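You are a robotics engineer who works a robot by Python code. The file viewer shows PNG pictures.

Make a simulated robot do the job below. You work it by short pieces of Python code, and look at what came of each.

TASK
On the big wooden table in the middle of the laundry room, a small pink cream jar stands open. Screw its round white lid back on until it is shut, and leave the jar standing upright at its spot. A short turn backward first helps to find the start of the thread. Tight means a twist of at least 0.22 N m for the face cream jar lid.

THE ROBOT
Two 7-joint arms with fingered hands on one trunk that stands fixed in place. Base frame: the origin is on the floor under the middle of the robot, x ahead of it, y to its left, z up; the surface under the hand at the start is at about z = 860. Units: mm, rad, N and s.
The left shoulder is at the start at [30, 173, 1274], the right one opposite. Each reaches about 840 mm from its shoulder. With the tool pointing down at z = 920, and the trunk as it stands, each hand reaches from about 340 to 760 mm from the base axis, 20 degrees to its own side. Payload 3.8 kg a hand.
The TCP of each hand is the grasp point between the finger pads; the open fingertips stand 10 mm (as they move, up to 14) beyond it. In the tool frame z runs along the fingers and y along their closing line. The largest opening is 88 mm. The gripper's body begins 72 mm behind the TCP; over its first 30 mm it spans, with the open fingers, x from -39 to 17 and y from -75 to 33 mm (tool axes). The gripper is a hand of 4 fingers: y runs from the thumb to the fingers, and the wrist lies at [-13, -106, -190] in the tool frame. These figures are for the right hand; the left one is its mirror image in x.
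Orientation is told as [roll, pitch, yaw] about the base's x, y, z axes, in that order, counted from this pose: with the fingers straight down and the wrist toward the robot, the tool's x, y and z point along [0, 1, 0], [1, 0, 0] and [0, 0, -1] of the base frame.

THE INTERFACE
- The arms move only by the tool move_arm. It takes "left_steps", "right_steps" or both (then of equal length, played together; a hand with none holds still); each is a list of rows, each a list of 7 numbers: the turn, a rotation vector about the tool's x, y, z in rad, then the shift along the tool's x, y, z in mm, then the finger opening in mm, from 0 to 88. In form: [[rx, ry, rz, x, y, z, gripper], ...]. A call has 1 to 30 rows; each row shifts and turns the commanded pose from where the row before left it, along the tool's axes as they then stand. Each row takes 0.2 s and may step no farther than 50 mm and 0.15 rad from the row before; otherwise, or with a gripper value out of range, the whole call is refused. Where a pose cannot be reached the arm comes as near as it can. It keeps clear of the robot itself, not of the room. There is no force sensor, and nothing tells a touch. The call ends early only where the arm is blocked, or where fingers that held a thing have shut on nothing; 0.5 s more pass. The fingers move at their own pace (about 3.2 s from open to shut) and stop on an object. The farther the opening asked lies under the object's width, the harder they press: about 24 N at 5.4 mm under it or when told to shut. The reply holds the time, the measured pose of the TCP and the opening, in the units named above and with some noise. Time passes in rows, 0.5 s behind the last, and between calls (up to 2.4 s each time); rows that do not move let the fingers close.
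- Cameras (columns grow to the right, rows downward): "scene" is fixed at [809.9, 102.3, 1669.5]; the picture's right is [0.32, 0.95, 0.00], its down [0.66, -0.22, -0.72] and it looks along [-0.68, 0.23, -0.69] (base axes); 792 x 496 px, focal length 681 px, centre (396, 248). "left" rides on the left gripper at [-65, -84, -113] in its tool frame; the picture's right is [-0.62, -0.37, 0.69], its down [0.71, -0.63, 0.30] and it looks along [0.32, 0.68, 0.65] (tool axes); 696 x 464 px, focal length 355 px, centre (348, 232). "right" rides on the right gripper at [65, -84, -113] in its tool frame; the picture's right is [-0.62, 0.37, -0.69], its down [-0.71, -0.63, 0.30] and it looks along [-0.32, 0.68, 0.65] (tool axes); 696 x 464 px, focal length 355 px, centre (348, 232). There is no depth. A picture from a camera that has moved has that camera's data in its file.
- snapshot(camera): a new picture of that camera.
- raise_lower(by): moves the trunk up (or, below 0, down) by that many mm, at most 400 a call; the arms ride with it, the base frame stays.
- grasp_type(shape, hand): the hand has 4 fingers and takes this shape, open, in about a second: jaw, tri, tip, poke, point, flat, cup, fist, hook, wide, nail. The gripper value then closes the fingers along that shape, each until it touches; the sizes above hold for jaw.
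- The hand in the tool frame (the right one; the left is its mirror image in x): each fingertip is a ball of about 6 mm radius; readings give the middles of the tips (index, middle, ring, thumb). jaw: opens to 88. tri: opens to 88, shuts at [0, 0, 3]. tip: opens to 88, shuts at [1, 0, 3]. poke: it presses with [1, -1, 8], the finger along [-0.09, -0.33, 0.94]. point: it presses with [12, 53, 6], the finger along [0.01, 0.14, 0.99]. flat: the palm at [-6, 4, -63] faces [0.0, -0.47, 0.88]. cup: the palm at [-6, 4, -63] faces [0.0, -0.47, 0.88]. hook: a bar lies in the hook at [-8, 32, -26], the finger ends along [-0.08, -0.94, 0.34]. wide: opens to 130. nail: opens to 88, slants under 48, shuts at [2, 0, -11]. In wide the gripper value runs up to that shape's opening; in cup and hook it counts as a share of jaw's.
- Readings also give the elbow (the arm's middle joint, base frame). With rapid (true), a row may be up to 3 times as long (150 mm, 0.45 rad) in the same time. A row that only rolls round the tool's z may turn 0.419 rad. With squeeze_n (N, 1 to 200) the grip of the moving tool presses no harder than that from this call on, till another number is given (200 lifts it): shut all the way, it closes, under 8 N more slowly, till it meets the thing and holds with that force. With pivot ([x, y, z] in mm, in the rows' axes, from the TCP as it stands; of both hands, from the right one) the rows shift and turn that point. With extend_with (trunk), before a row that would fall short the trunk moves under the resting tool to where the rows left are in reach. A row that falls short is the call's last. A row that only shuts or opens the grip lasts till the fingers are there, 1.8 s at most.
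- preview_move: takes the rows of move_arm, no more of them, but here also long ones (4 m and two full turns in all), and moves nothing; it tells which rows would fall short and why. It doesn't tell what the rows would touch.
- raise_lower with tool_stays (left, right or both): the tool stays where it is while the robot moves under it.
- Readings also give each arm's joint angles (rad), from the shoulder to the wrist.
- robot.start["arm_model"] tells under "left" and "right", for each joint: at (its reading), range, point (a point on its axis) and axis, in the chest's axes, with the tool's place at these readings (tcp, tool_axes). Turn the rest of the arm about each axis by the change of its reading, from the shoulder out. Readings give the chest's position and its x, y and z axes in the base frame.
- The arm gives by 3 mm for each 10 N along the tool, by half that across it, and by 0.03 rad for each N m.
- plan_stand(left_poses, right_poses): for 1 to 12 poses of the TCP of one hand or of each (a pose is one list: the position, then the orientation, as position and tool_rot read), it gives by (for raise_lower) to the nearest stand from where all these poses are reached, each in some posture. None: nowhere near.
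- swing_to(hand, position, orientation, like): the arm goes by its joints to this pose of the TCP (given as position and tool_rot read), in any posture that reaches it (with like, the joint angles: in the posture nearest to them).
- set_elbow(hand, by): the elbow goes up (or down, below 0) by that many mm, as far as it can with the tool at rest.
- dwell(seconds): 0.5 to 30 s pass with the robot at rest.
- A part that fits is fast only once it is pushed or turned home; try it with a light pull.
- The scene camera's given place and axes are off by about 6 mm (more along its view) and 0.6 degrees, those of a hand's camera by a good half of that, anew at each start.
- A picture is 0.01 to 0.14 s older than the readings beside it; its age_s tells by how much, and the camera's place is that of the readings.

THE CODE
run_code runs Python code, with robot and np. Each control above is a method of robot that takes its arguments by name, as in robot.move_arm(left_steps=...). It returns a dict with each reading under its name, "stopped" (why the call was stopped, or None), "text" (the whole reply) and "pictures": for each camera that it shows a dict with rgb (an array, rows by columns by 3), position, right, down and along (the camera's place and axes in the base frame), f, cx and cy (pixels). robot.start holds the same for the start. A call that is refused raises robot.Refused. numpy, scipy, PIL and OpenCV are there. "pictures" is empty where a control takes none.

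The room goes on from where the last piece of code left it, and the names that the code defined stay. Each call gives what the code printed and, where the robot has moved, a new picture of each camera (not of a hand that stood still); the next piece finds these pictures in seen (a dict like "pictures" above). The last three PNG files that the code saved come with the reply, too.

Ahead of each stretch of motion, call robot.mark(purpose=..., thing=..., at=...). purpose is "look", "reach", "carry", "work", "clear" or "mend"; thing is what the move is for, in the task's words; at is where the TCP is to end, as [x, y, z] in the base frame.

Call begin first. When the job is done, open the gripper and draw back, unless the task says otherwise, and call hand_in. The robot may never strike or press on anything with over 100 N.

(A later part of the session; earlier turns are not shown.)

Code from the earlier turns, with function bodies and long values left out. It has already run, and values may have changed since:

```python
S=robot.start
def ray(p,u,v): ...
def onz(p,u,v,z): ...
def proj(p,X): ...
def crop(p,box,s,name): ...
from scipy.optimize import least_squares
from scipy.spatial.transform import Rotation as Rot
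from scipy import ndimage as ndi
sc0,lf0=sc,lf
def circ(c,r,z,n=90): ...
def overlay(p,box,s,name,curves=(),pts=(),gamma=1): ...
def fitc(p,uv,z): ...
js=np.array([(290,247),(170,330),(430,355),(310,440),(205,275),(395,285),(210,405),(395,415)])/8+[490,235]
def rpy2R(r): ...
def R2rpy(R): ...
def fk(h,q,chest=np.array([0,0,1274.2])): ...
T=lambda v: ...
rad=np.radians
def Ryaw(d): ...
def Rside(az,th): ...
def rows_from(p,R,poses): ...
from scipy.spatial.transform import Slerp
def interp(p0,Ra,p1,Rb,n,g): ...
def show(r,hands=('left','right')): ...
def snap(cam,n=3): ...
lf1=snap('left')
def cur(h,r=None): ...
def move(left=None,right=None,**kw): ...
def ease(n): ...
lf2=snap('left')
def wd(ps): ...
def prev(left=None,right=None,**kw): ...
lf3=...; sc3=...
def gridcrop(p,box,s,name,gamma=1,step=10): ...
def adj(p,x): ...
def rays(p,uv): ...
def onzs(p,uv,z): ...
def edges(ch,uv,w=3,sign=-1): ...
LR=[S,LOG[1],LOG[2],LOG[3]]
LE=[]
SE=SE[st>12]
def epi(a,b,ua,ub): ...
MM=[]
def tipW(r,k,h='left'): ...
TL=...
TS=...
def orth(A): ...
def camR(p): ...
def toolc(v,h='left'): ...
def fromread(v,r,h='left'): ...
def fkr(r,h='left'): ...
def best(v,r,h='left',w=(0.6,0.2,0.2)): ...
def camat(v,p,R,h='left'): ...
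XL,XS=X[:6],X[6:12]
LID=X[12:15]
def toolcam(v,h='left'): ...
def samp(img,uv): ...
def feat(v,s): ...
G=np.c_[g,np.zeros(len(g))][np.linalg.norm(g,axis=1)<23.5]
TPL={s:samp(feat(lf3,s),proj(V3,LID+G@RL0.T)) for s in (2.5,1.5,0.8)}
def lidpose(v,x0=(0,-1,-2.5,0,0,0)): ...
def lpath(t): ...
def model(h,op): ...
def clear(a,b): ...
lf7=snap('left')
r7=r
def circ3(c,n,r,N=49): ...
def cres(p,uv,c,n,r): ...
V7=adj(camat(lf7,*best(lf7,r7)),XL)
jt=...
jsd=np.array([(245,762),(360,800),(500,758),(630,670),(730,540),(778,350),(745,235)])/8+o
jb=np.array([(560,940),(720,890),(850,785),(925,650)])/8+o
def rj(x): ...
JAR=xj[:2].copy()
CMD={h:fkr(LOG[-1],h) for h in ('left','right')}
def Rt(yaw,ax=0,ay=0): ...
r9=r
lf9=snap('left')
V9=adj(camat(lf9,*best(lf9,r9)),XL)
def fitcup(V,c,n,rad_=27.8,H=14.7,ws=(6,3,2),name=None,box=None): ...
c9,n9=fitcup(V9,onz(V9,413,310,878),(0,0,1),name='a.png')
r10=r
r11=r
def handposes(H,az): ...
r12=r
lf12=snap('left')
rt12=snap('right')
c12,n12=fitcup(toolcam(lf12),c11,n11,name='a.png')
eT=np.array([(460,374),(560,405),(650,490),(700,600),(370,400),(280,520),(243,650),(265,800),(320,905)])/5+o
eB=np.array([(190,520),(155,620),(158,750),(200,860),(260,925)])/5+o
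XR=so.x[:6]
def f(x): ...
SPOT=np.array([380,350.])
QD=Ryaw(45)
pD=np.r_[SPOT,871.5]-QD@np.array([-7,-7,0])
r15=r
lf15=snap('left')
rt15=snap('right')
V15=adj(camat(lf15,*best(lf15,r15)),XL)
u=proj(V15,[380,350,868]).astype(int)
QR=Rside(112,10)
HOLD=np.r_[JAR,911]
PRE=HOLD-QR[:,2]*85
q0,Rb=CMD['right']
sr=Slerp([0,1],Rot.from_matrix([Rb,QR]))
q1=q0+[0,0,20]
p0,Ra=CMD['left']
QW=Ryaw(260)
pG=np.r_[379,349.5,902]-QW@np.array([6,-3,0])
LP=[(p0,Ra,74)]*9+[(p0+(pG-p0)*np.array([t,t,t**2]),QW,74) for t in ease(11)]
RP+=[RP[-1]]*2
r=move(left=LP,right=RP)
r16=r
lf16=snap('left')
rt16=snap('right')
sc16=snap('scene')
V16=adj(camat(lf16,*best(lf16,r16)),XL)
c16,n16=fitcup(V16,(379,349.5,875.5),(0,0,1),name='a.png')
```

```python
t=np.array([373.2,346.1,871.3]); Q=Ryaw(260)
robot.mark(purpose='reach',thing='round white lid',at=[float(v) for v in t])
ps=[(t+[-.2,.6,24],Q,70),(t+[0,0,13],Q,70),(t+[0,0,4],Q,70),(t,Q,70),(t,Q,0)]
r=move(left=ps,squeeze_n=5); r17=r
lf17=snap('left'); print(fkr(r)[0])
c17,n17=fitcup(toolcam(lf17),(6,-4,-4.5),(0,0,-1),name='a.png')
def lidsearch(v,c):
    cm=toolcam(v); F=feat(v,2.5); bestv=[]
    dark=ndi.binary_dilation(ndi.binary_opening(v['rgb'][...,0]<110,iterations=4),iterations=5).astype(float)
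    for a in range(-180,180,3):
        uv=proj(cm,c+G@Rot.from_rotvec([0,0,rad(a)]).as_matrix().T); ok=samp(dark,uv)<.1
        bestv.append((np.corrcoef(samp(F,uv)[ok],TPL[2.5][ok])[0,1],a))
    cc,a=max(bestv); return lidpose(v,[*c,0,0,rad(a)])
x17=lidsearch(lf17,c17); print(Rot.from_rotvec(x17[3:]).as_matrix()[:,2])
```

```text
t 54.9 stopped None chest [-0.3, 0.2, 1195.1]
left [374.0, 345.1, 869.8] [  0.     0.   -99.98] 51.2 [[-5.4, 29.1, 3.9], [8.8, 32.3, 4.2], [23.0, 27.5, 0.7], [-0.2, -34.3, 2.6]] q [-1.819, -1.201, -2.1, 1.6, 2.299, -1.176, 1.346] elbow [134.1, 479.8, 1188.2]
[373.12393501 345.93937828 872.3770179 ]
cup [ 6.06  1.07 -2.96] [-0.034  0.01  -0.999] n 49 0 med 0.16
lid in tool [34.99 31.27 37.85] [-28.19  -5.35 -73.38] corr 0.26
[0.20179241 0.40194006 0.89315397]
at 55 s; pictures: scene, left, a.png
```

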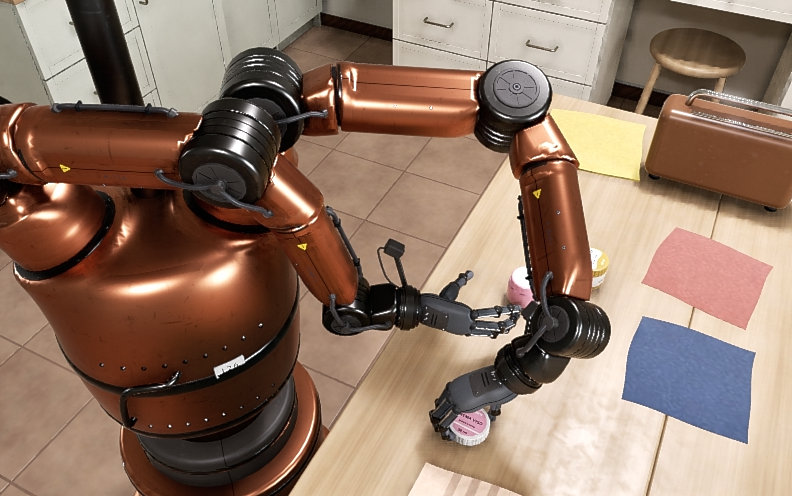

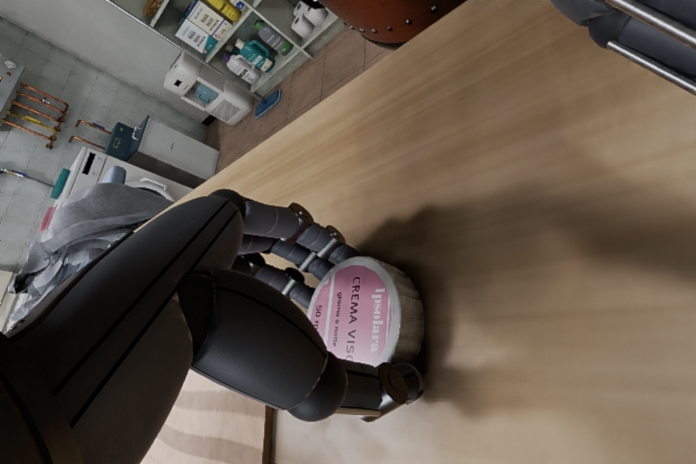

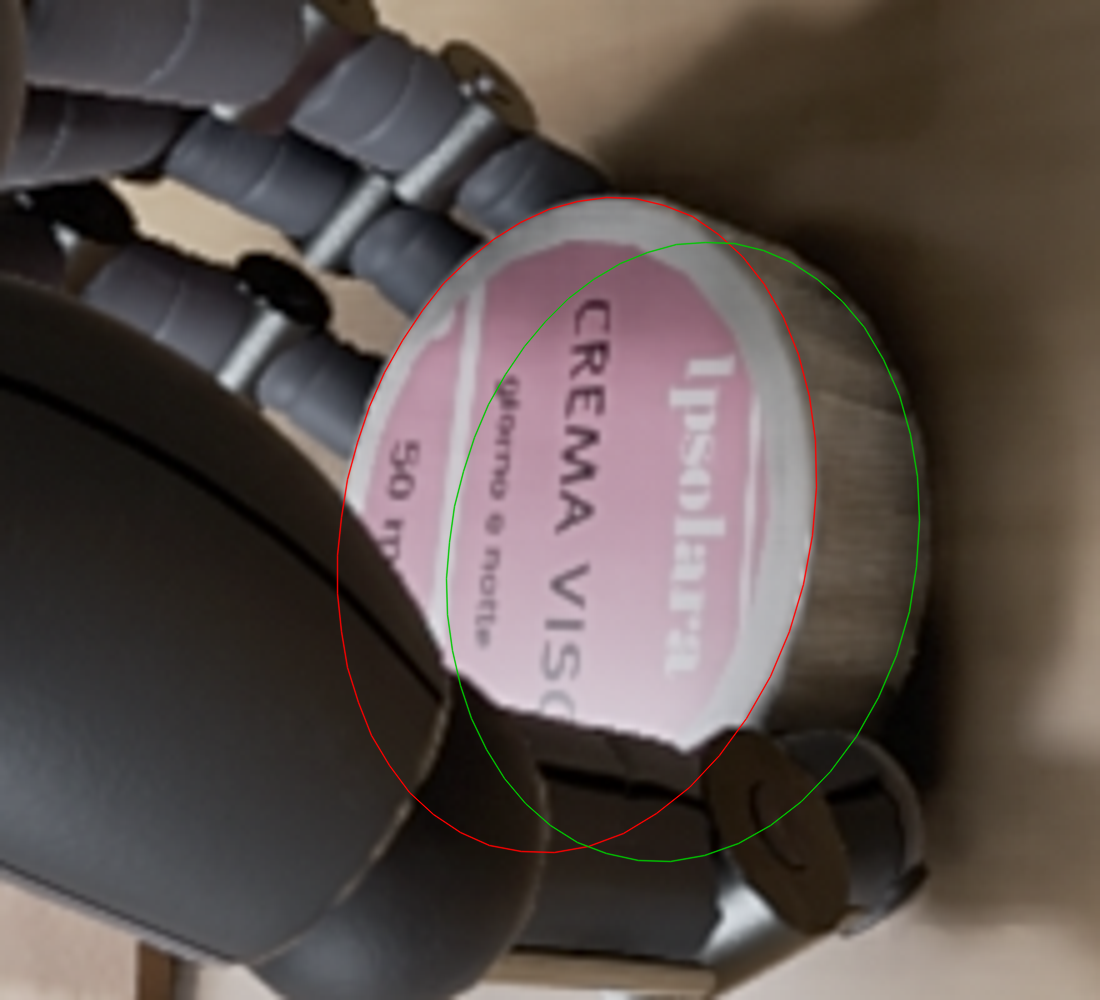

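```python
def tipcircle(r,h='left'):
    T=np.array(r[h+'_fingertips'])[:,:2]; rr=np.array([5.7,5.8,5.5,6.4])
    so=least_squares(lambda a:np.linalg.norm(T-a[:2],axis=1)-rr-a[2],[0,0,27]); return so.x.round(2),so.fun.round(2)
print(tipcircle(r17),tipcircle(r11),tipcircle(r10))
def darkmask(v): return ndi.binary_dilation(ndi.binary_opening(v['rgb'][...,0]<100,iterations=4),iterations=6).astype(float)
RL1=Ryaw(260); uvT=proj(V16,c16+G@RL1.T); okT=samp(darkmask(lf16),uvT)<.1
def feat(v,s):
    m=1-ndi.binary_dilation(ndi.binary_opening(v['rgb'][...,0]<100,iterations=4),iterations=2).astype(float)
    g=np.log(np.asarray(v['rgb'],float)[...,1]+10)*m; B=lambda s:ndi.gaussian_filter(g,s)/(ndi.gaussian_filter(m,s)+1e-6)
    return (B(s)-B(s*2.5))*m
TPL={s:samp(feat(lf16,s),uvT) for s in (2.5,1.5,0.8)}
def lidpose(v,x0,cam=None):
    c=cam or toolcam(v); x=np.array(x0,float); dark=darkmask(v)
    W=lambda x:proj(c,x[:3]+G@(Rot.from_rotvec([x[3],x[4],0])*Rot.from_rotvec([0,0,x[5]])).as_matrix().T)
    for s in (2.5,1.5,0.8):
        F=feat(v,s); ok=(samp(dark,W(x))<.1)&okT
        so=least_squares(lambda d:(samp(F,W(x+d))-TPL[s])[ok],np.zeros(6),x_scale=[1,1,1,.03,.03,.03],loss='soft_l1',f_scale=.03); x=x+so.x
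    cc=np.corrcoef(samp(F,W(x))[ok],TPL[s][ok])[0,1]
    print('lid in tool',x[:3].round(2),np.degrees(x[3:]).round(2),'corr',cc.round(2)); return x
x17=lidpose(lf17,[6.3,-1.5,-5,0,0,0])
p0=CMD['left'][0].copy(); Q=Ryaw(260); pB=np.r_[JAR,923]-Q@np.r_[x17[:2],0]; c1=np.array([372,545.])
LP=[(p0+[0,0,3],Q,0),(p0+[0,1,10],Q,0)]
for t in ease(16):
    xy=(1-t)**2*p0[:2]+2*t*(1-t)*c1+t*t*pB[:2]; z=p0[2]+10+(923-p0[2]-10)*(1-(1-t)**2.5)+4*np.sin(np.pi*t)
    LP.append((np.r_[xy,z],Q,0))
print([clear(a,(*CMD['right'],84))[0] for a in LP],[int(a[0][2]) for a in LP]); prev(left=LP)
```

```text
(array([ 7.35, -1.28, 27.45]), array([-0.2 ,  0.37, -0.19,  0.02])) (array([ 7.87, -3.66, 26.66]), array([ 0.21, -0.39,  0.2 , -0.02])) (array([ 6.36, -3.64, 27.13]), array([ 0.42, -0.8 ,  0.42, -0.04]))
lid in tool [ 5.07 -1.61 -5.54] [ 0.03  0.13 -2.34] corr 0.96
[46, 52, 58, 68, 72, 67, 58, 44, 30, 21, 13, 3, 0, 0, 17, 35, 39, 34] [874, 881, 885, 890, 896, 901, 907, 912, 916, 919, 922, 923, 924, 924, 924, 923, 923, 923]
every row is in reach
left fingertips at the last pose, as now bent (base frame): [[170.0, 495.0, 920.0], [183.0, 490.0, 919.0], [198.0, 492.0, 922.0], [186.0, 556.0, 920.0]]
at 55 s; pictures: scene
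```

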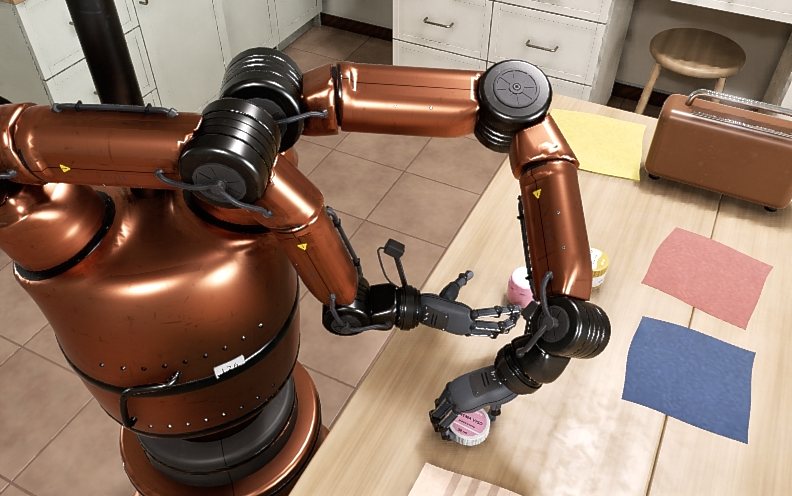

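```python
b1=np.array([378,500.]); b2=np.array([315,605.])
LP=[(p0+[0,0,3],Q,0),(p0+[0,1,10],Q,0)]
for t in ease(18):
    xy=(1-t)**3*p0[:2]+3*t*(1-t)**2*b1+3*t*t*(1-t)*b2+t**3*pB[:2]; z=p0[2]+10+(923-p0[2]-10)*(1-(1-t)**2.5)+4*np.sin(np.pi*t)
    LP.append((np.r_[xy,z],Q,0))
cl=[clear(a,(*CMD['right'],84))[0] for a in LP]; print(cl,[a[0].round().tolist() for a in LP[10:]])
if min(cl)>12 and prev(left=LP):
    robot.mark(purpose='carry',thing='round white lid',at=[float(pB[0]),float(pB[1]),904])
    r=move(left=LP[:16]); r18=r
    lf18=snap('left'); rt18=snap('right'); sc18=snap('scene')
    x18=lidpose(lf18,x17); print(tipcircle(r),CMD['left'][0],fkr(r)[0])
```

```text
[46, 52, 58, 68, 74, 71, 63, 51, 44, 43, 40, 36, 32, 30, 25, 26, 32, 42, 44, 34] [[329.0, 523.0, 920.0], [315.0, 536.0, 922.0], [298.0, 545.0, 923.0], [281.0, 550.0, 924.0], [262.0, 552.0, 925.0], [244.0, 550.0, 925.0], [225.0, 545.0, 924.0], [208.0, 538.0, 924.0], [192.0, 531.0, 923.0], [179.0, 523.0, 923.0]]
every row is in reach
left fingertips at the last pose, as now bent (base frame): [[170.0, 495.0, 920.0], [183.0, 490.0, 919.0], [198.0, 492.0, 922.0], [186.0, 556.0, 920.0]]
t 58.6 stopped None chest [-0.4, 0.3, 1195.2]
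left [244.9, 548.4, 923.0] [  0.11   0.   -99.98] 51.7 [[-5.4, 29.1, 3.9], [8.5, 30.4, 2.6], [23.0, 27.5, 0.7], [-0.2, -34.3, 2.6]] q [-1.506, -1.084, -2.037, 1.26, 2.377, -1.581, 0.824] elbow [43.4, 494.7, 1222.5]
lid in tool [ 5.34 -2.09 -5.49] [-0.18  0.56 -1.73] corr 0.95
(array([ 7.4 , -1.67, 27.15]), array([ 0.48, -0.86,  0.43, -0.04])) [243.56567516 549.77568504 924.55330247] [243.41250729 549.05606471 923.79657783]
at 59 s; pictures: scene, left
```

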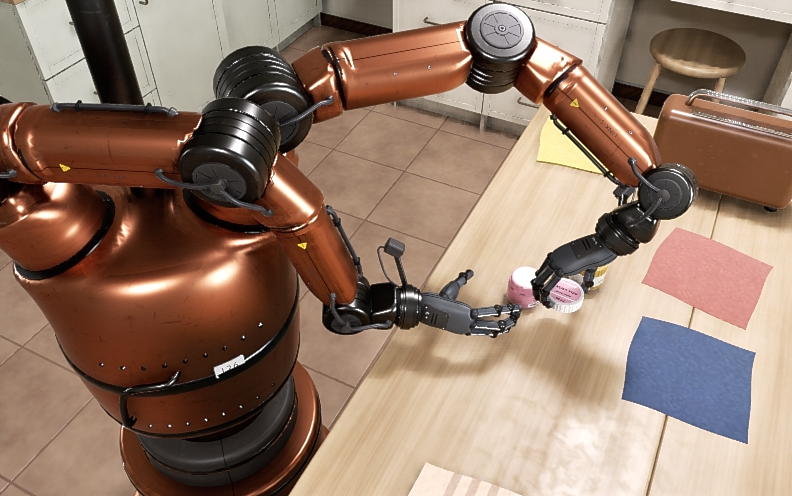

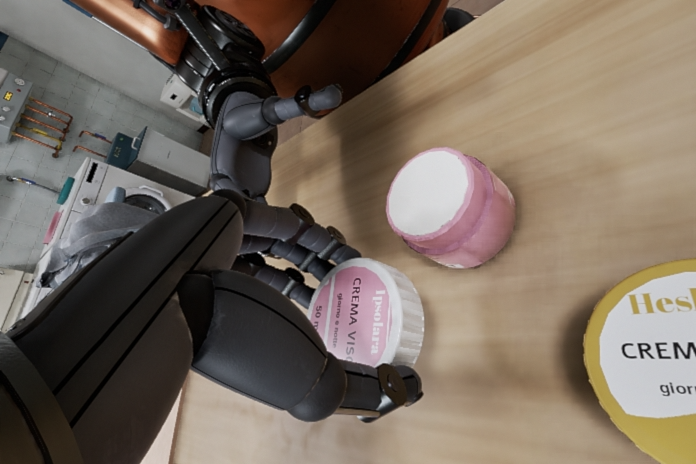

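```python
V18=adj(camat(lf18,*best(lf18,r18)),XL); VR16=adj(camat(rt16,*best(rt16,r16,'right'),'right'),XR)
def creamfit(V,z,c0=JAR):
    img=V['rgb'][...,1].astype(float); a=[c0[0],c0[1],22.7]
    for w in (7,3,2):
        e,st=edges(img,proj(V,circ(a[:2],a[2],z,61)[:-1]),w); e=e[st>6]; Xp=onzs(V,e,z)[:,:2]
        so=least_squares(lambda a:np.linalg.norm(Xp-a[:2],axis=1)-a[2],a,loss='cauchy',f_scale=.4); a=so.x
    return a.round(2),np.median(np.abs(so.fun)).round(2),e
for z in (901,902.5,904,905.5):
    print(z,[creamfit(V,z)[:2] for V in (V7,V18,VR16)])
a=creamfit(V18,903)[0]
overlay(V18,(375,135,530,280),7,'a.png',[circ(a,24.9,903),circ(a,27.8,890),circ(a,27.8,860.5),circ(a,a[2],903)])
overlay(VR16,(195,270,340,415),7,'b.png',[circ(a,24.9,903),circ(a,27.8,890),circ(a,27.8,860.5),circ(a,a[2],903)])
print(best(lf18,r18)[0])
c18,n18=fitcup(toolcam(lf18),x18[:3],(0,0,-1),name='c.png')
```

```text
901 [(array([181.35, 525.26,  22.94]), np.float64(0.24)), (array([186.32, 519.89,  25.02]), np.float64(0.22)), (array([188.73, 527.48,  25.06]), np.float64(0.15))]
902.5 [(array([182.93, 524.9 ,  22.63]), np.float64(0.22)), (array([185.8 , 519.42,  23.33]), np.float64(0.26)), (array([188.52, 524.6 ,  24.69]), np.float64(0.18))]
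904 [(array([184.65, 524.4 ,  22.41]), np.float64(0.21)), (array([186.28, 520.49,  22.96]), np.float64(0.31)), (array([188.3 , 521.73,  24.34]), np.float64(0.17))]
905.5 [(array([186.34, 523.91,  22.2 ]), np.float64(0.22)), (array([186.45, 521.86,  22.68]), np.float64(0.31)), (array([188.06, 518.86,  24.  ]), np.float64(0.15))]
[243.54428453 548.86960605 923.1978907 ]
cup [ 4.73 -2.56 -6.11] [-0.01   0.004 -1.   ] n 48 23 med 0.29
at 59 s; pictures: a.png, b.png, c.png
```

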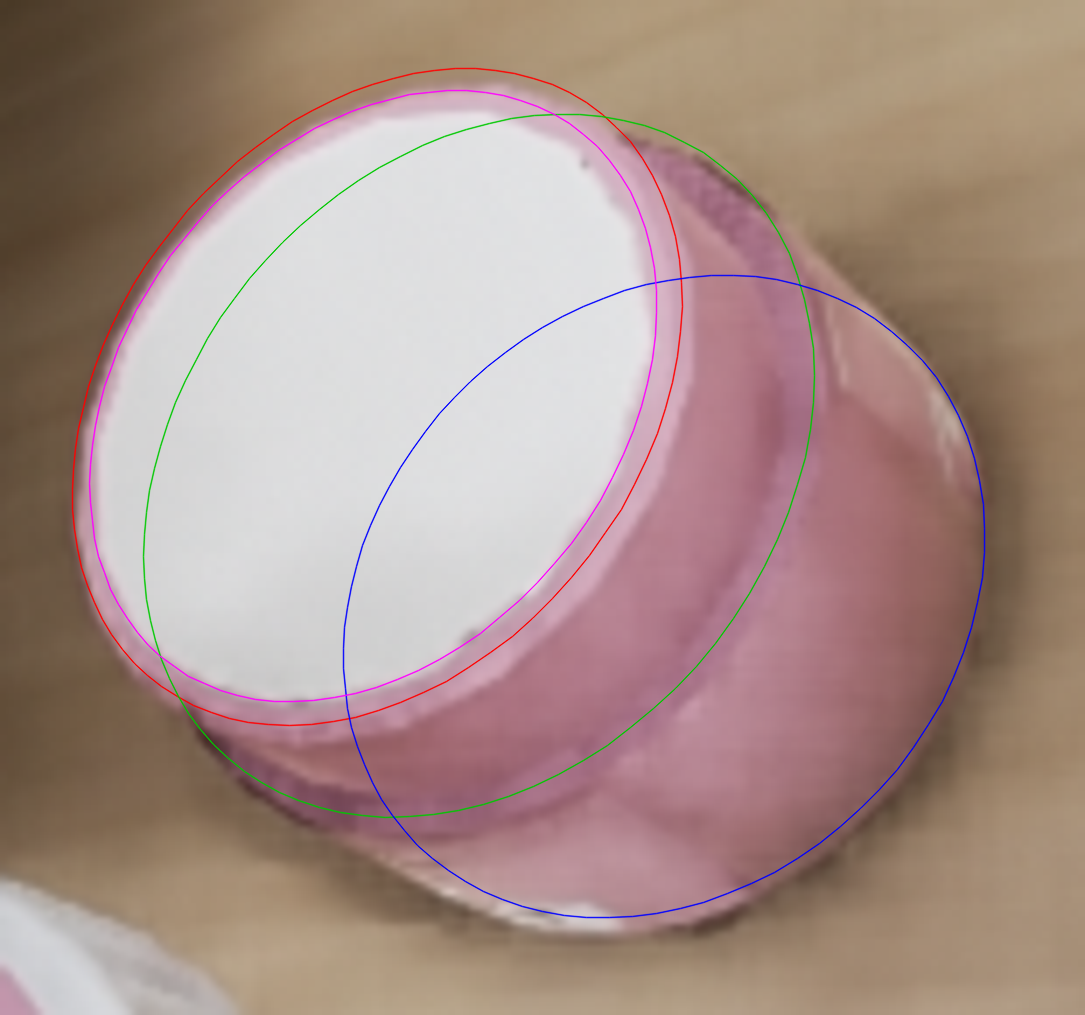

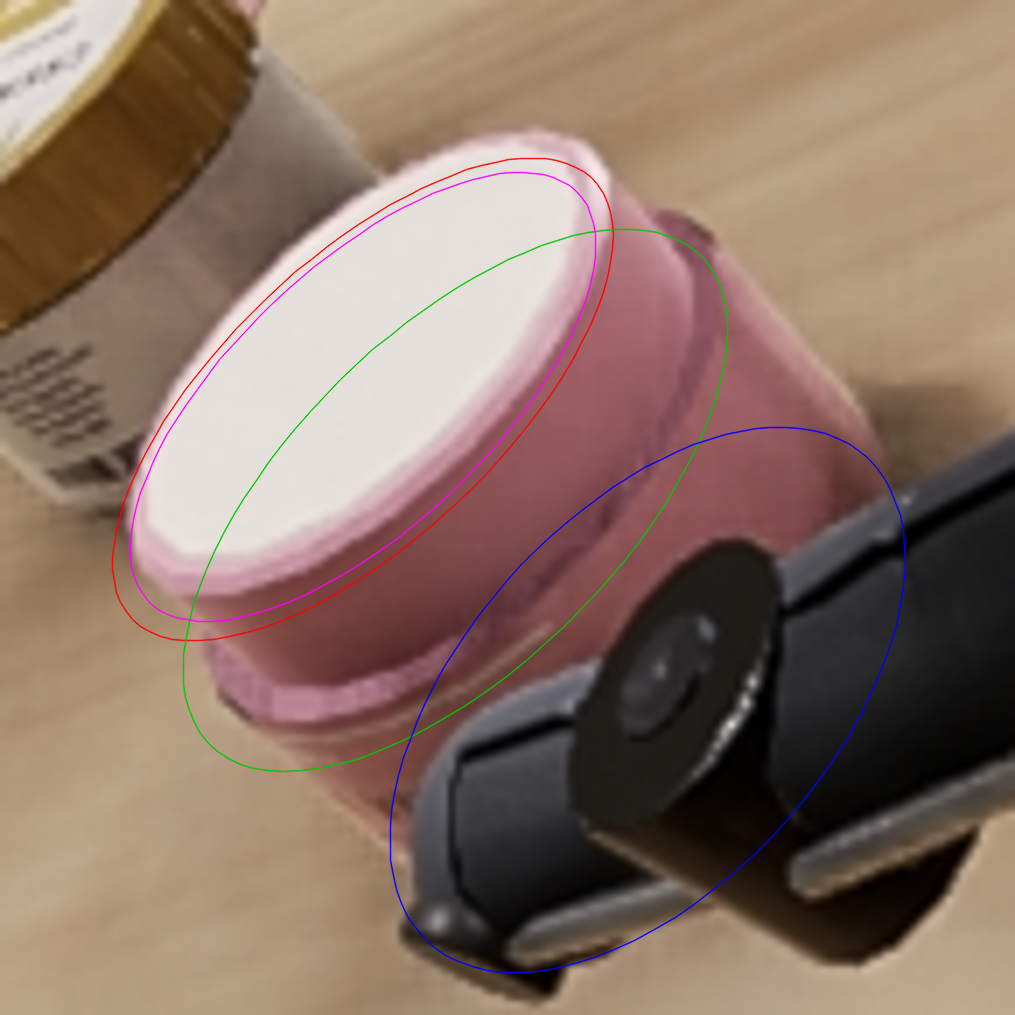

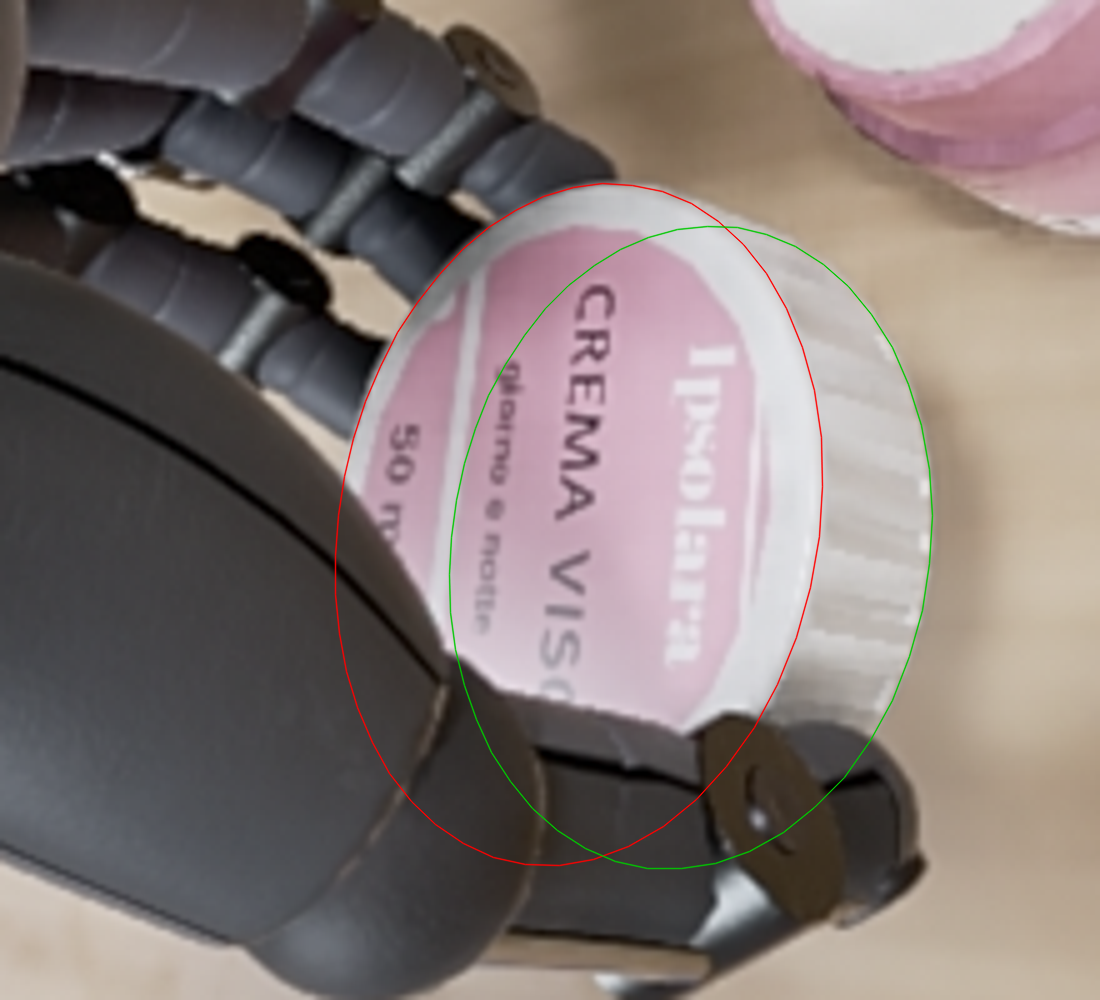

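```python
A_=lambda l,s,o:np.array(l)/s+np.array(o)
j18=[A_([(480,85),(350,115),(225,195),(125,335),(82,500),(105,615),(200,715),(310,745),(450,712),(590,590),(675,440),(693,310),(660,180),(590,110)],7,(375,135)),
     A_([(215,760),(320,820),(420,836),(560,805),(700,700),(790,560),(822,400),(800,260),(740,175)],7,(375,135)),
     A_([(480,912),(600,936),(730,915),(870,810),(960,660),(985,520)],7,(375,135))]
jR=[A_([(540,128),(440,150),(290,255),(170,395),(127,510),(150,580),(220,598),(330,555),(470,435),(570,300),(612,200),(590,148)],7,(195,270)),A_([(215,685),(300,724),(420,695),(560,595),(670,450),(720,310),(700,228)],7,(195,270))]
def farE(V,c,n,step=4):
    C=circ3(c,n,27.8,97)[:-1]; vw=V['position']-C; vw/=np.linalg.norm(vw,axis=1)[:,None]; fa=np.sum((C-c)/27.8*vw,1)
    dark=ndi.binary_dilation(ndi.binary_opening((V['rgb'].max(2)<105)&(V['rgb'][...,2]-V['rgb'][...,0]<18),iterations=3),iterations=2).astype(float)
    e,st=edges(V['rgb'][...,2].astype(float),proj(V,C),1.5); k=(st>8)&(samp(dark,proj(V,c+(C-c)*.9))<.1); return e[k][::step]
views={'l0':(lf0,S),'l1':(lf1,LR[1]),'l2':(lf2,LR[2]),'l3':(lf3,LR[3]),'l7':(lf7,r7),'l9':(lf9,r9),'l12':(lf12,r12),'l16':(lf16,r16),'l18':(lf18,r18),'r12':(rt12,r12),'r16':(rt16,r16)}
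keys=list(views); hs={k:'left' if k[0]=='l' else 'right' for k in keys}; BP={k:best(*views[k],hs[k]) for k in keys}
E16=farE(V16,c16,n16); E9=farE(V9,c9,n9); E18=farE(toolcam(lf18),c18,n18); E12=farE(toolcam(lf12),c12,n12)
s16=adj(sc16,XS); ES16,st=edges(sc16['rgb'][...,2].astype(float),proj(s16,circ(onz(s16,470.5,419,876),28,876,25)[:-1]),2.5); ES16=ES16[st>12]
up=np.array([0,0,1.])
def unpack(x):
    d=dict(XL=x[:6],XR=x[6:12],XS=x[12:18],tz=x[18],H=x[19],R=x[20],L1=x[21:23],L2=x[23:26],L3=x[26:28],J=x[28:30],jh=x[30],js=x[31],rn=x[32],rb=x[33],h18=x[34:37],h12=x[37:40])
    d['P']={k:(BP[k][0]+x[40+6*i:43+6*i],Rot.from_rotvec(x[43+6*i:46+6*i]).as_matrix()@BP[k][1]) for i,k in enumerate(keys)}; return d
def pres(V,e,c,r):  # pixels
    return cres(V,e,c,up,r)
def resG(x,parts=False):
    d=unpack(x); V={k:adj(camat(views[k][0],*d['P'][k],hs[k]),d['XL'] if k[0]=='l' else d['XR']) for k in keys}; s=adj(sc3,d['XS']); o={}
    W=lambda k,v:d['P'][k][0]+d['P'][k][1]@np.array(v)
    o['prior']=np.r_[x[:3]/4,x[3:6]/.007,x[6:9]/4,x[9:12]/.007,x[12:15]/[6,6,10],x[15:18]/.01,(x[18]-860)/3,(x[19]-14.7)/.3]
    o['pose']=(x[40:].reshape(-1,6)/[.6,.6,.6,.001,.001,.001]).ravel()
    zt=d['tz']+d['H']
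    o['lid']=np.concatenate([pres(V['l%d'%i],LE[i][::4],np.r_[d['L1'],zt],d['R']) for i in range(4)]+[pres(s,SE[::4],np.r_[d['L1'],zt],d['R']),pres(V['l16'],E16,np.r_[d['L3'],zt],d['R']),pres(s,ES16,np.r_[d['L3'],zt],d['R'])])/.8
    J=d['J']; cs=[(np.r_[J,d['tz']+d['jh']],d['rn']),(np.r_[J,d['tz']+d['js']],d['rb']),(np.r_[J,d['tz']+.7],d['rb']-.3)]
    o['jar']=np.concatenate([pres(v,e,*c) for v,es in ((V['l7'],[jt,jsd,jb]),(V['l18'],j18),(V['r16'],jR),(s,[js])) for e,c in zip(es,cs)])/1.0
    o['tl']=np.concatenate([(proj(V['l%d'%i],W('l%d'%i,LR[i]['left_fingertips'][k]))-u)/max(w,1.2) for i,k,u,w in TL])
    o['ts']=np.concatenate([(proj(s,W('l%d'%i,LR[i]['left_fingertips'][k]))-u)/.7 for i,k,u in TS])
    ft=r12['right_fingertips']
    o['tr']=np.concatenate([(proj(V['r12'],W('r12',ft[k]))-A_(u,5,(200,180)))/w for k,u,w in ((0,(770,195),1.2),(1,(856,288),1.2),(2,(951,367),1.2),(3,(378,990),3))]+
         [(proj(V['r12'],W('l12',r12['left_fingertips'][3]))-A_((298,362),5,(200,180)))/1.5]+[(proj(V['l12'],W('r12',ft[k]))-A_(u,6,(380,230)))/1.5 for k,u in ((0,(702,463)),(1,(606,290)),(2,(539,153)))])
    tc=adj(camat(lf18,np.zeros(3),np.eye(3)),d['XL']); nw=d['P']['l12'][1]@n12
    o['held']=np.r_[cres(tc,E18,d['h18'],[0,0,-1],d['R']),cres(tc,E12,d['h12'],n12,d['R']),cres(V['r12'],eT,W('l12',d['h12'])-nw*d['H'],nw,d['R'])/1.5,cres(V['r12'],eB,W('l12',d['h12']),nw,d['R'])/1.5,(d['h18'][:2]-tipcircle(r17)[0][:2])/[1.5,.6],(d['h12'][:2]-tipcircle(r12)[0][:2])/[1.5,.6]]
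    o['epi']=np.concatenate([epi(V['l%d'%i],V['l%d'%j],a[::3],b[::3])/.8 for i,j,a,b in MM])
    return o if parts else np.concatenate(list(o.values()))
x0=np.r_[XL,XR,XS,861,14.7,27.8,LID[:2],c9,c16[:2],186,522,42.5,29.5,24.9,27.8,c18,c12,np.zeros(6*len(keys))]
sc_=np.r_[[1,1,1,.003,.003,.003]*3,np.ones(22),[1,1,1,.003,.003,.003]*len(keys)]
soG=least_squares(resG,x0,x_scale=sc_,loss='soft_l1',max_nfev=25)
D=unpack(soG.x)
for k,v in D.items():
    if k!='P': print(k,np.round(v,4))
print({k:(D['P'][k][0]-BP[k][0]).round(1).tolist() for k in keys})
for k,v in resG(soG.x,True).items(): print(k,np.sqrt(np.mean(v**2)).round(2),end='; ')
p,R=D['P']['l18']; print('\nTCP',p,'lid',p+R@D['h18'],'to go',D['J']-(p+R@D['h18'])[:2])
```

```text
XL [-0.1055 -5.0949 -1.2176  0.0103  0.0034 -0.001 ]
XR [-0.2179  3.2262 -3.2179 -0.0048  0.0004 -0.0002]
XS [ -3.9431  -1.7561 -11.1818  -0.0048   0.0002  -0.0047]
tz 861.762
H 14.7178
R 28.0014
L1 [339.4079 325.1774]
L2 [385.1105 687.3348 864.7408]
L3 [379.68   348.3968]
J [186.9147 522.7927]
jh 42.2166
js 29.0824
rn 24.7001
rb 27.5899
h18 [ 5.9164 -1.4637 -4.4138]
h12 [ 7.8128 -3.0941 -2.8652]
{'l0': [0.1, 0.1, -0.3], 'l1': [0.4, -0.3, 0.4], 'l2': [-0.0, -0.0, -0.4], 'l3': [-0.4, 0.0, 0.3], 'l7': [0.4, -0.9, -0.5], 'l9': [0.0, 0.0, 0.0], 'l12': [0.0, 0.0, 0.2], 'l16': [-0.3, 0.4, 0.4], 'l18': [0.2, 0.2, 0.0], 'r12': [-0.0, -0.0, -0.2], 'r16': [-0.4, 0.1, -0.0]}
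prior 0.65; pose 0.64; lid 0.44; jar 0.59; tl 0.72; ts 0.68; tr 0.65; held 0.66; epi 3.42; 
TCP [243.70737593 549.09565043 923.21010104] lid [249.78428638 549.51100953 927.62907052] to go [-62.86962906 -26.71828359]
at 59 s; pictures: none, as the robot has not moved
```

```python
XL,XR,XS=D['XL'],D['XR'],D['XS']; JAR=D['J'].copy(); TZ=D['tz']
V16=adj(camat(lf16,*D['P']['l16']),XL); uvT=proj(V16,np.r_[D['L3'],TZ+14.7]+G@RL1.T); okT=samp(darkmask(lf16),uvT)<.1
TPL={s:samp(feat(lf16,s),uvT) for s in (2.5,1.5,0.8)}
x17=lidpose(lf17,x17); x18=lidpose(lf18,x18)
p0=CMD['left'][0].copy(); hc=(x18[:3]+D['h18'])/2
tgt=np.r_[JAR-(Q@hc)[:2]-[0.0,-0.7],918.8]; print(tgt)
ps=[(np.r_[p0[:2]+(tgt-p0)[:2]*np.array([t,t**1.3]),z],Q,0) for t,z in ((.22,924),(.5,923.5),(.76,922.5),(.94,921),(1,918.8))]
print([clear(a,(*CMD['right'],84))[0] for a in ps])
r=move(left=ps); r19=r
lf19=snap('left'); rt19=snap('right'); sc19=snap('scene')
x19=lidpose(lf19,x18); print(CMD['left'][0],fkr(r)[0],best(lf19,r)[0])
def look(lf,rt,sc,r,x,gm=.85):
    p,R=best(lf,r); c=p+R@x[:3]; n=R@Rot.from_rotvec([x[3],x[4],0]).as_matrix()[:,2]; print('lid top',c.round(2),n.round(3))
    cv=[circ3(c,n,28),circ3(c+n*14.7,n,28),circ(JAR,24.7,TZ+42.2),circ(JAR,27.6,TZ+29.1),circ(JAR,27.3,TZ+.7)]
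    overlay(adj(camat(lf,p,R),XL),(295,240,495,420),6,'a.png',cv,gamma=gm)
    overlay(VRfix,(150,225,350,405),6,'b.png',cv,gamma=gm)
    overlay(adj(sc,XS),(490,245,565,320),13,'c.png',cv,gamma=1.2)
VRfix=adj(camat(rt16,*D['P']['r16'],'right'),XR); VRfix['rgb']=rt19['rgb']
look(lf19,rt19,sc19,r19,x19)
```

```text
lid in tool [ 6.22 -0.64 -4.26] [-0.05  0.06 -2.33] corr 0.96
lid in tool [ 6.44 -1.2  -4.3 ] [-0.19  0.52 -1.73] corr 0.95
[180.59763055 523.25388357 918.8       ]
[29, 38, 46, 36, 32]
t 60.0 stopped None chest [-0.4, 0.3, 1195.2]
left [181.5, 522.4, 918.6] [  0.11   0.06 -99.98] 51.7 [[-5.4, 29.1, 3.9], [8.5, 30.4, 2.6], [23.0, 27.5, 0.7], [-0.2, -34.3, 2.6]] q [-1.283, -1.023, -1.995, 1.545, 2.361, -1.47, 0.831] elbow [-21.6, 491.6, 1245.7]
lid in tool [ 6.44 -1.21 -4.31] [-0.2   0.51 -1.72] corr 0.95
[180.59763055 523.25388357 918.8       ] [180.24340826 522.38896243 919.52329711] [180.68805645 522.4816508  919.12037821]
lid top [187.23 522.56 923.43] [ 0.009 -0.005 -1.   ]
at 60 s; pictures: scene, left, a.png, b.png, c.png
```

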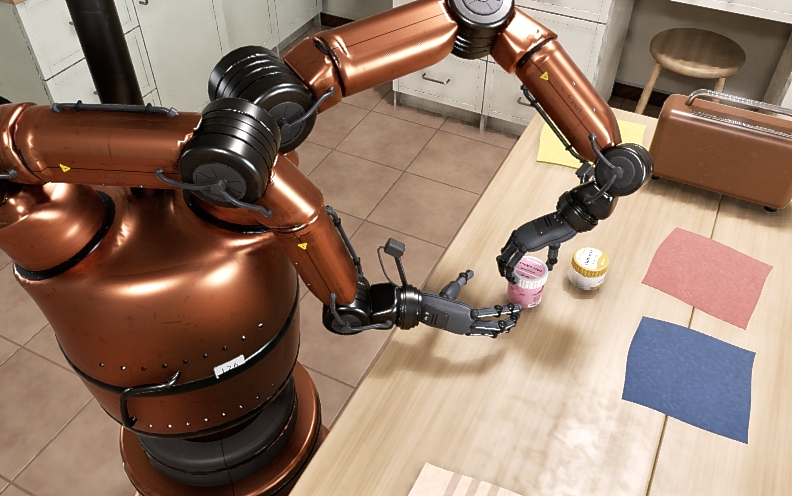

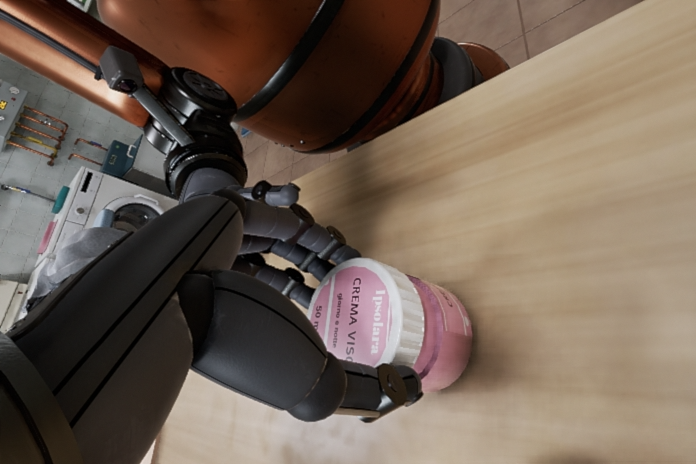

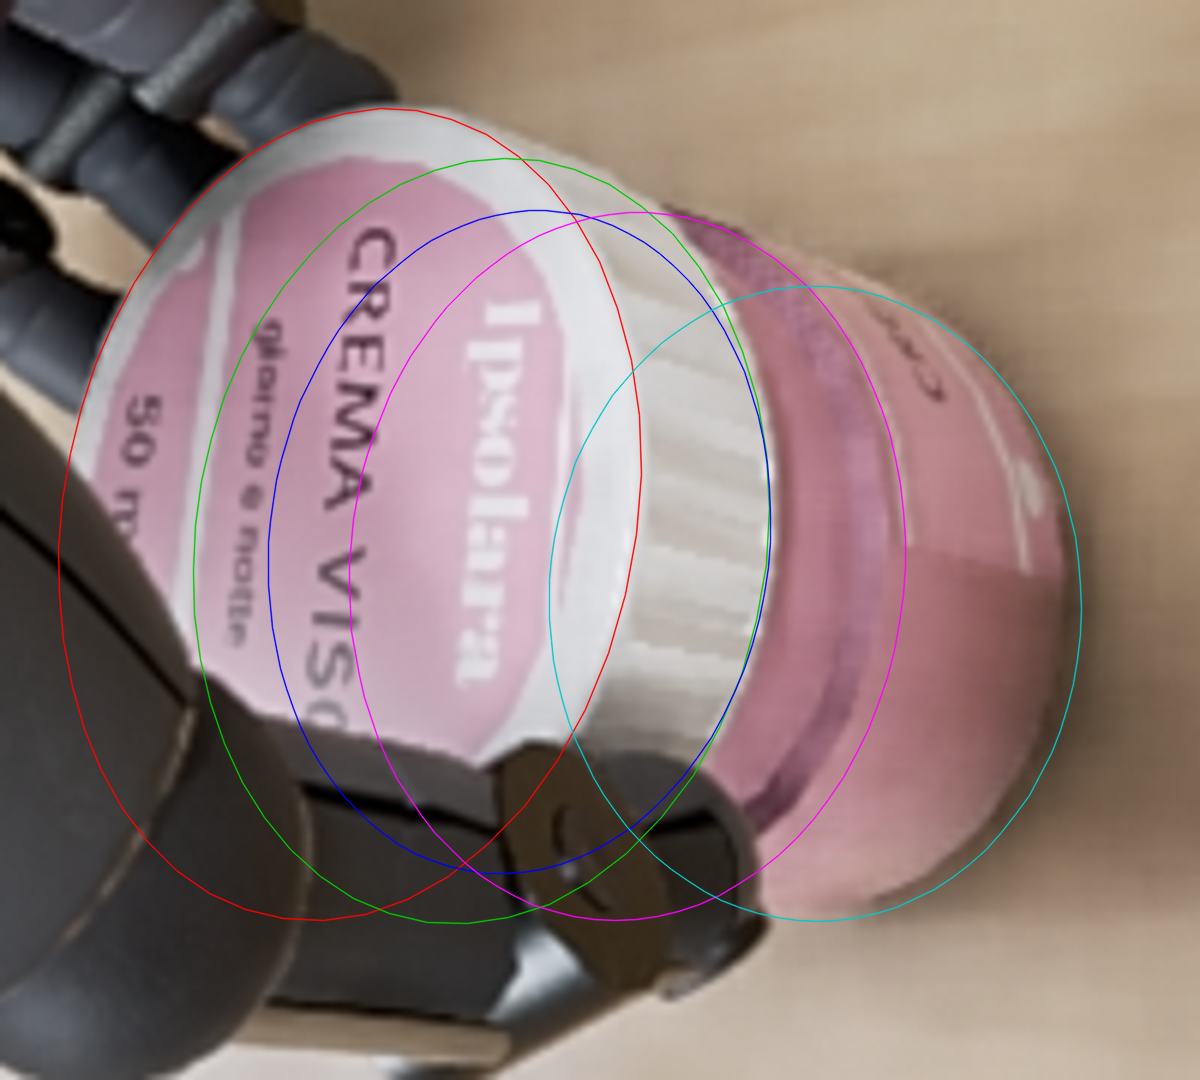

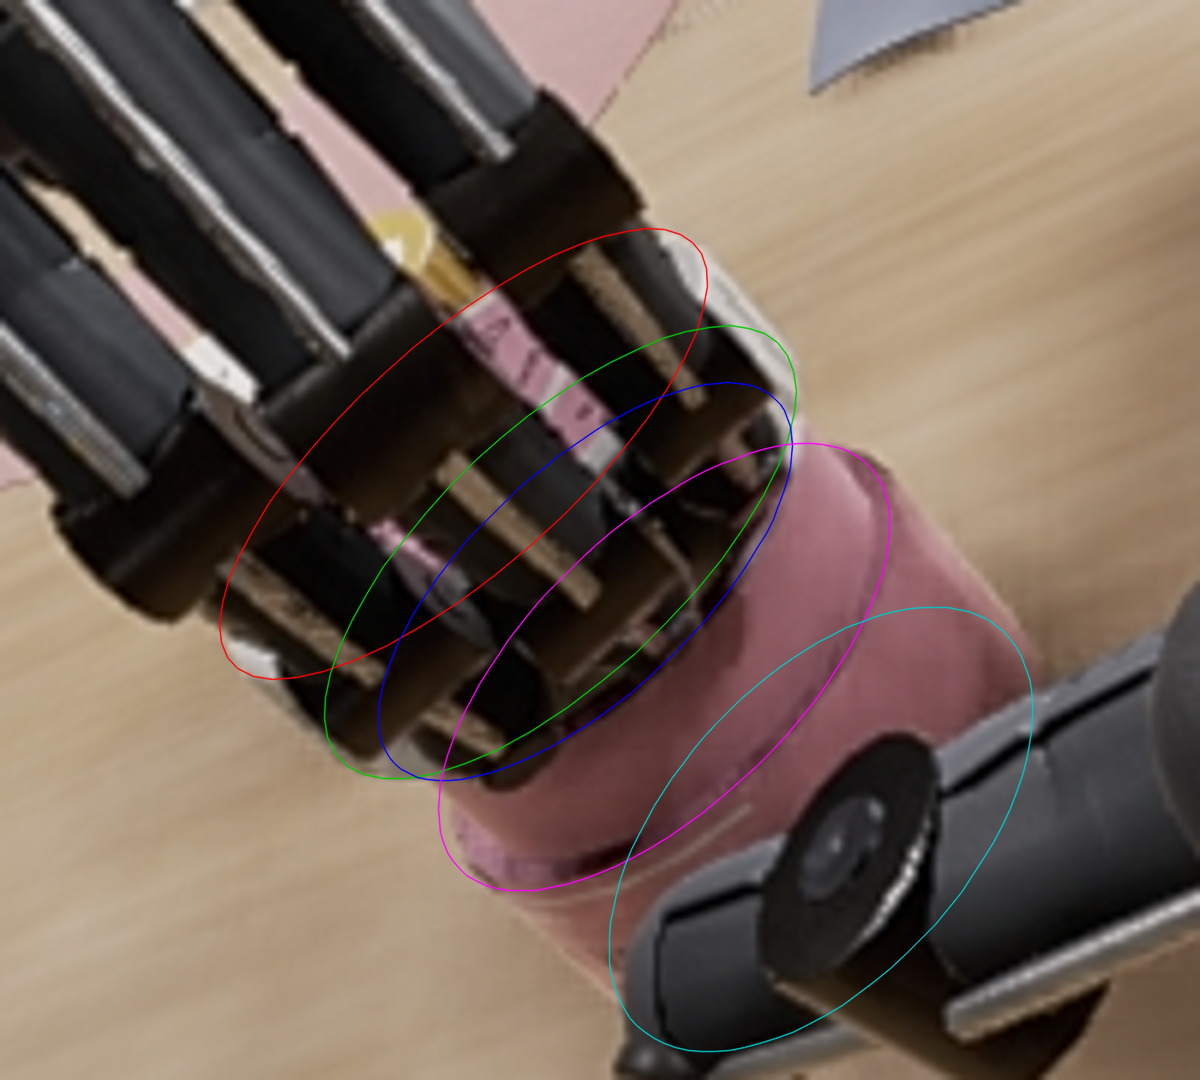

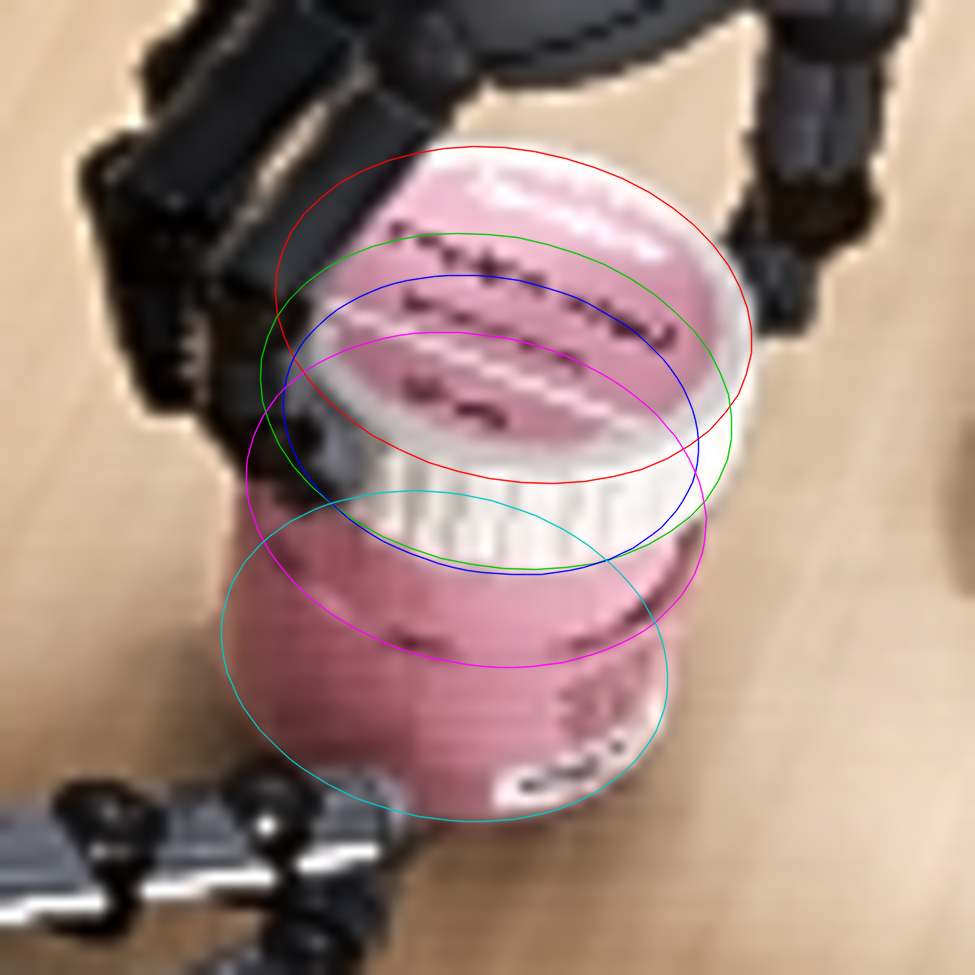

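```python
js19=A_([(680,207),(760,245),(835,330),(882,450),(892,560),(867,690),(812,790)],6,(295,240)); jb19=A_([(900,297),(990,370),(1045,480),(1065,610),(1035,760),(950,865),(840,912)],6,(295,240))
rT=A_([(680,238),(232,655),(250,682)],6,(150,225)); rB=A_([(792,365),(806,420),(365,776),(400,784)],6,(150,225))
s19=adj(sc19,XS); p,R=best(lf19,r19); c=p+R@x19[:3]
ES19,st=edges(sc19['rgb'][...,2].astype(float),proj(s19,circ(c,28,c[2],49)[:-1]),1.5); ang=np.linspace(0,360,49)[:-1]; ES19=ES19[(ang>88)&(ang<170)]
sB=A_([(420,552),(520,566),(620,552),(700,510),(738,440)],13,(490,245)); sJ=A_([(420,648),(510,662),(600,648),(665,605),(702,535)],13,(490,245))
def f(x):
    V=adj(camat(lf19,p+x[:3],R),XL); J=JAR+x[3:5]; cc=c+x[:3]+x[5:8]; sft=x[8:10]
    return np.r_[x[:3]/1,x[3:5]/.7,x[5:8]/.7,sft/.5,pres(V,js19,np.r_[J,TZ+29.1],27.6),pres(V,jb19,np.r_[J,TZ+.7],27.3),pres(V,E18,cc,28),
       pres(VRfix,rT,cc,28)/1.3,pres(VRfix,rB,cc-[0,0,14.7],28)/1.3,pres(VRfix,jR[0],np.r_[J,TZ+42.2],24.7),pres(VRfix,jR[1],np.r_[J,TZ+29.1],27.6),
       pres(s19,ES19[::2]+sft,cc,28.3)/.5,pres(s19,sB+sft,cc-[0,0,14.7],28.3)/.5,pres(s19,js+sft,np.r_[J,TZ+42.2],25)/.5,pres(s19,sJ+sft,np.r_[J,TZ+29.1],27.6)/.5]
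so=least_squares(f,np.zeros(10),loss='soft_l1'); x=so.x; print(x.round(2),np.sqrt(np.mean(so.fun**2)))
lidw=c+x[:3]+x[5:8]; Jn=JAR+x[3:5]; print('lid',lidw,'jar',Jn,'to go',Jn-lidw[:2],'gap',lidw[2]-14.7-TZ-42.2)
```

```text
[ 0.16  0.58 -0.81  0.11 -0.2  -0.39  0.24 -0.02  0.07  0.24] 0.5972847951727951
lid [187.00594145 523.38417657 922.59929632] jar [187.02259824 522.58868867] to go [ 0.01665679 -0.7954879 ] gap 3.9372642274804974
at 60 s; pictures: none, as the robot has not moved
```

```python
JAR=Jn
p0=CMD['left'][0].copy(); b=p0+[0,-0.8,0]
robot.mark(purpose='carry',thing='round white lid',at=[float(b[0]),float(b[1]),905])
def state(r,x):
    lf=snap('left',2); x=lidpose(lf,x); print('cmd',CMD['left'][0].round(2),'fk-cmd',(fkr(r)[0]-CMD['left'][0]).round(2),'best-cmd',(best(lf,r)[0]-CMD['left'][0]).round(2)); return lf,x
r=move(left=[(b-[0,0,1.5],Q,0),(b-[0,0,3.5],Q,0),(b-[0,0,6],Q,0),(b-[0,0,8],Q,0)]); lf20,x20=state(r,x19)
if abs(x20[2]-x19[2])<.3 and fkr(r)[0][2]-CMD['left'][0][2]<1.3:
    r=move(left=[(b-[0,0,10],Q,0),(b-[0,0,12],Q,0)]); lf20,x20=state(r,x20)
r20=r; rt20=snap('right'); sc20=snap('scene'); VRfix['rgb']=rt20['rgb']
look(lf20,rt20,sc20,r20,x20)
```

```text
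t 61.2 stopped None chest [-0.4, 0.2, 1194.7]
left [180.1, 521.4, 910.6] [  0.     0.   -99.98] 51.8 [[-4.3, 29.4, 4.0], [8.5, 30.4, 2.6], [22.9, 26.5, 0.7], [-0.7, -33.8, 3.2]] q [-1.295, -1.028, -2.019, 1.541, 2.361, -1.454, 0.824] elbow [-18.6, 493.3, 1239.4]
lid in tool [ 5.84 -1.37 -4.51] [-0.08  0.69 -2.85] corr 0.95
cmd [180.6  522.45 910.8 ] fk-cmd [-0.15 -1.09  0.73] best-cmd [-0.34 -1.34  0.25]
t 62.1 stopped None chest [-0.3, 0.3, 1194.7]
left [182.3, 521.5, 907.2] [  0.     0.   -99.98] 50.1 [[-4.3, 29.4, 4.0], [8.5, 30.4, 2.6], [23.0, 27.3, 1.3], [-0.5, -33.5, 2.3]] q [-1.299, -1.037, -2.023, 1.538, 2.354, -1.45, 0.822] elbow [-12.4, 491.1, 1239.4]
lid in tool [ 6.23 -1.04 -4.63] [ 0.67  0.25 -2.6 ] corr 0.95
cmd [180.6  522.45 906.8 ] fk-cmd [ 0.55 -1.46  0.59] best-cmd [ 0.67 -1.32  0.1 ]
lid top [187.59 521.07 911.52] [ 0.006  0.01  -1.   ]
at 62 s; pictures: scene, left, a.png, b.png, c.png
```

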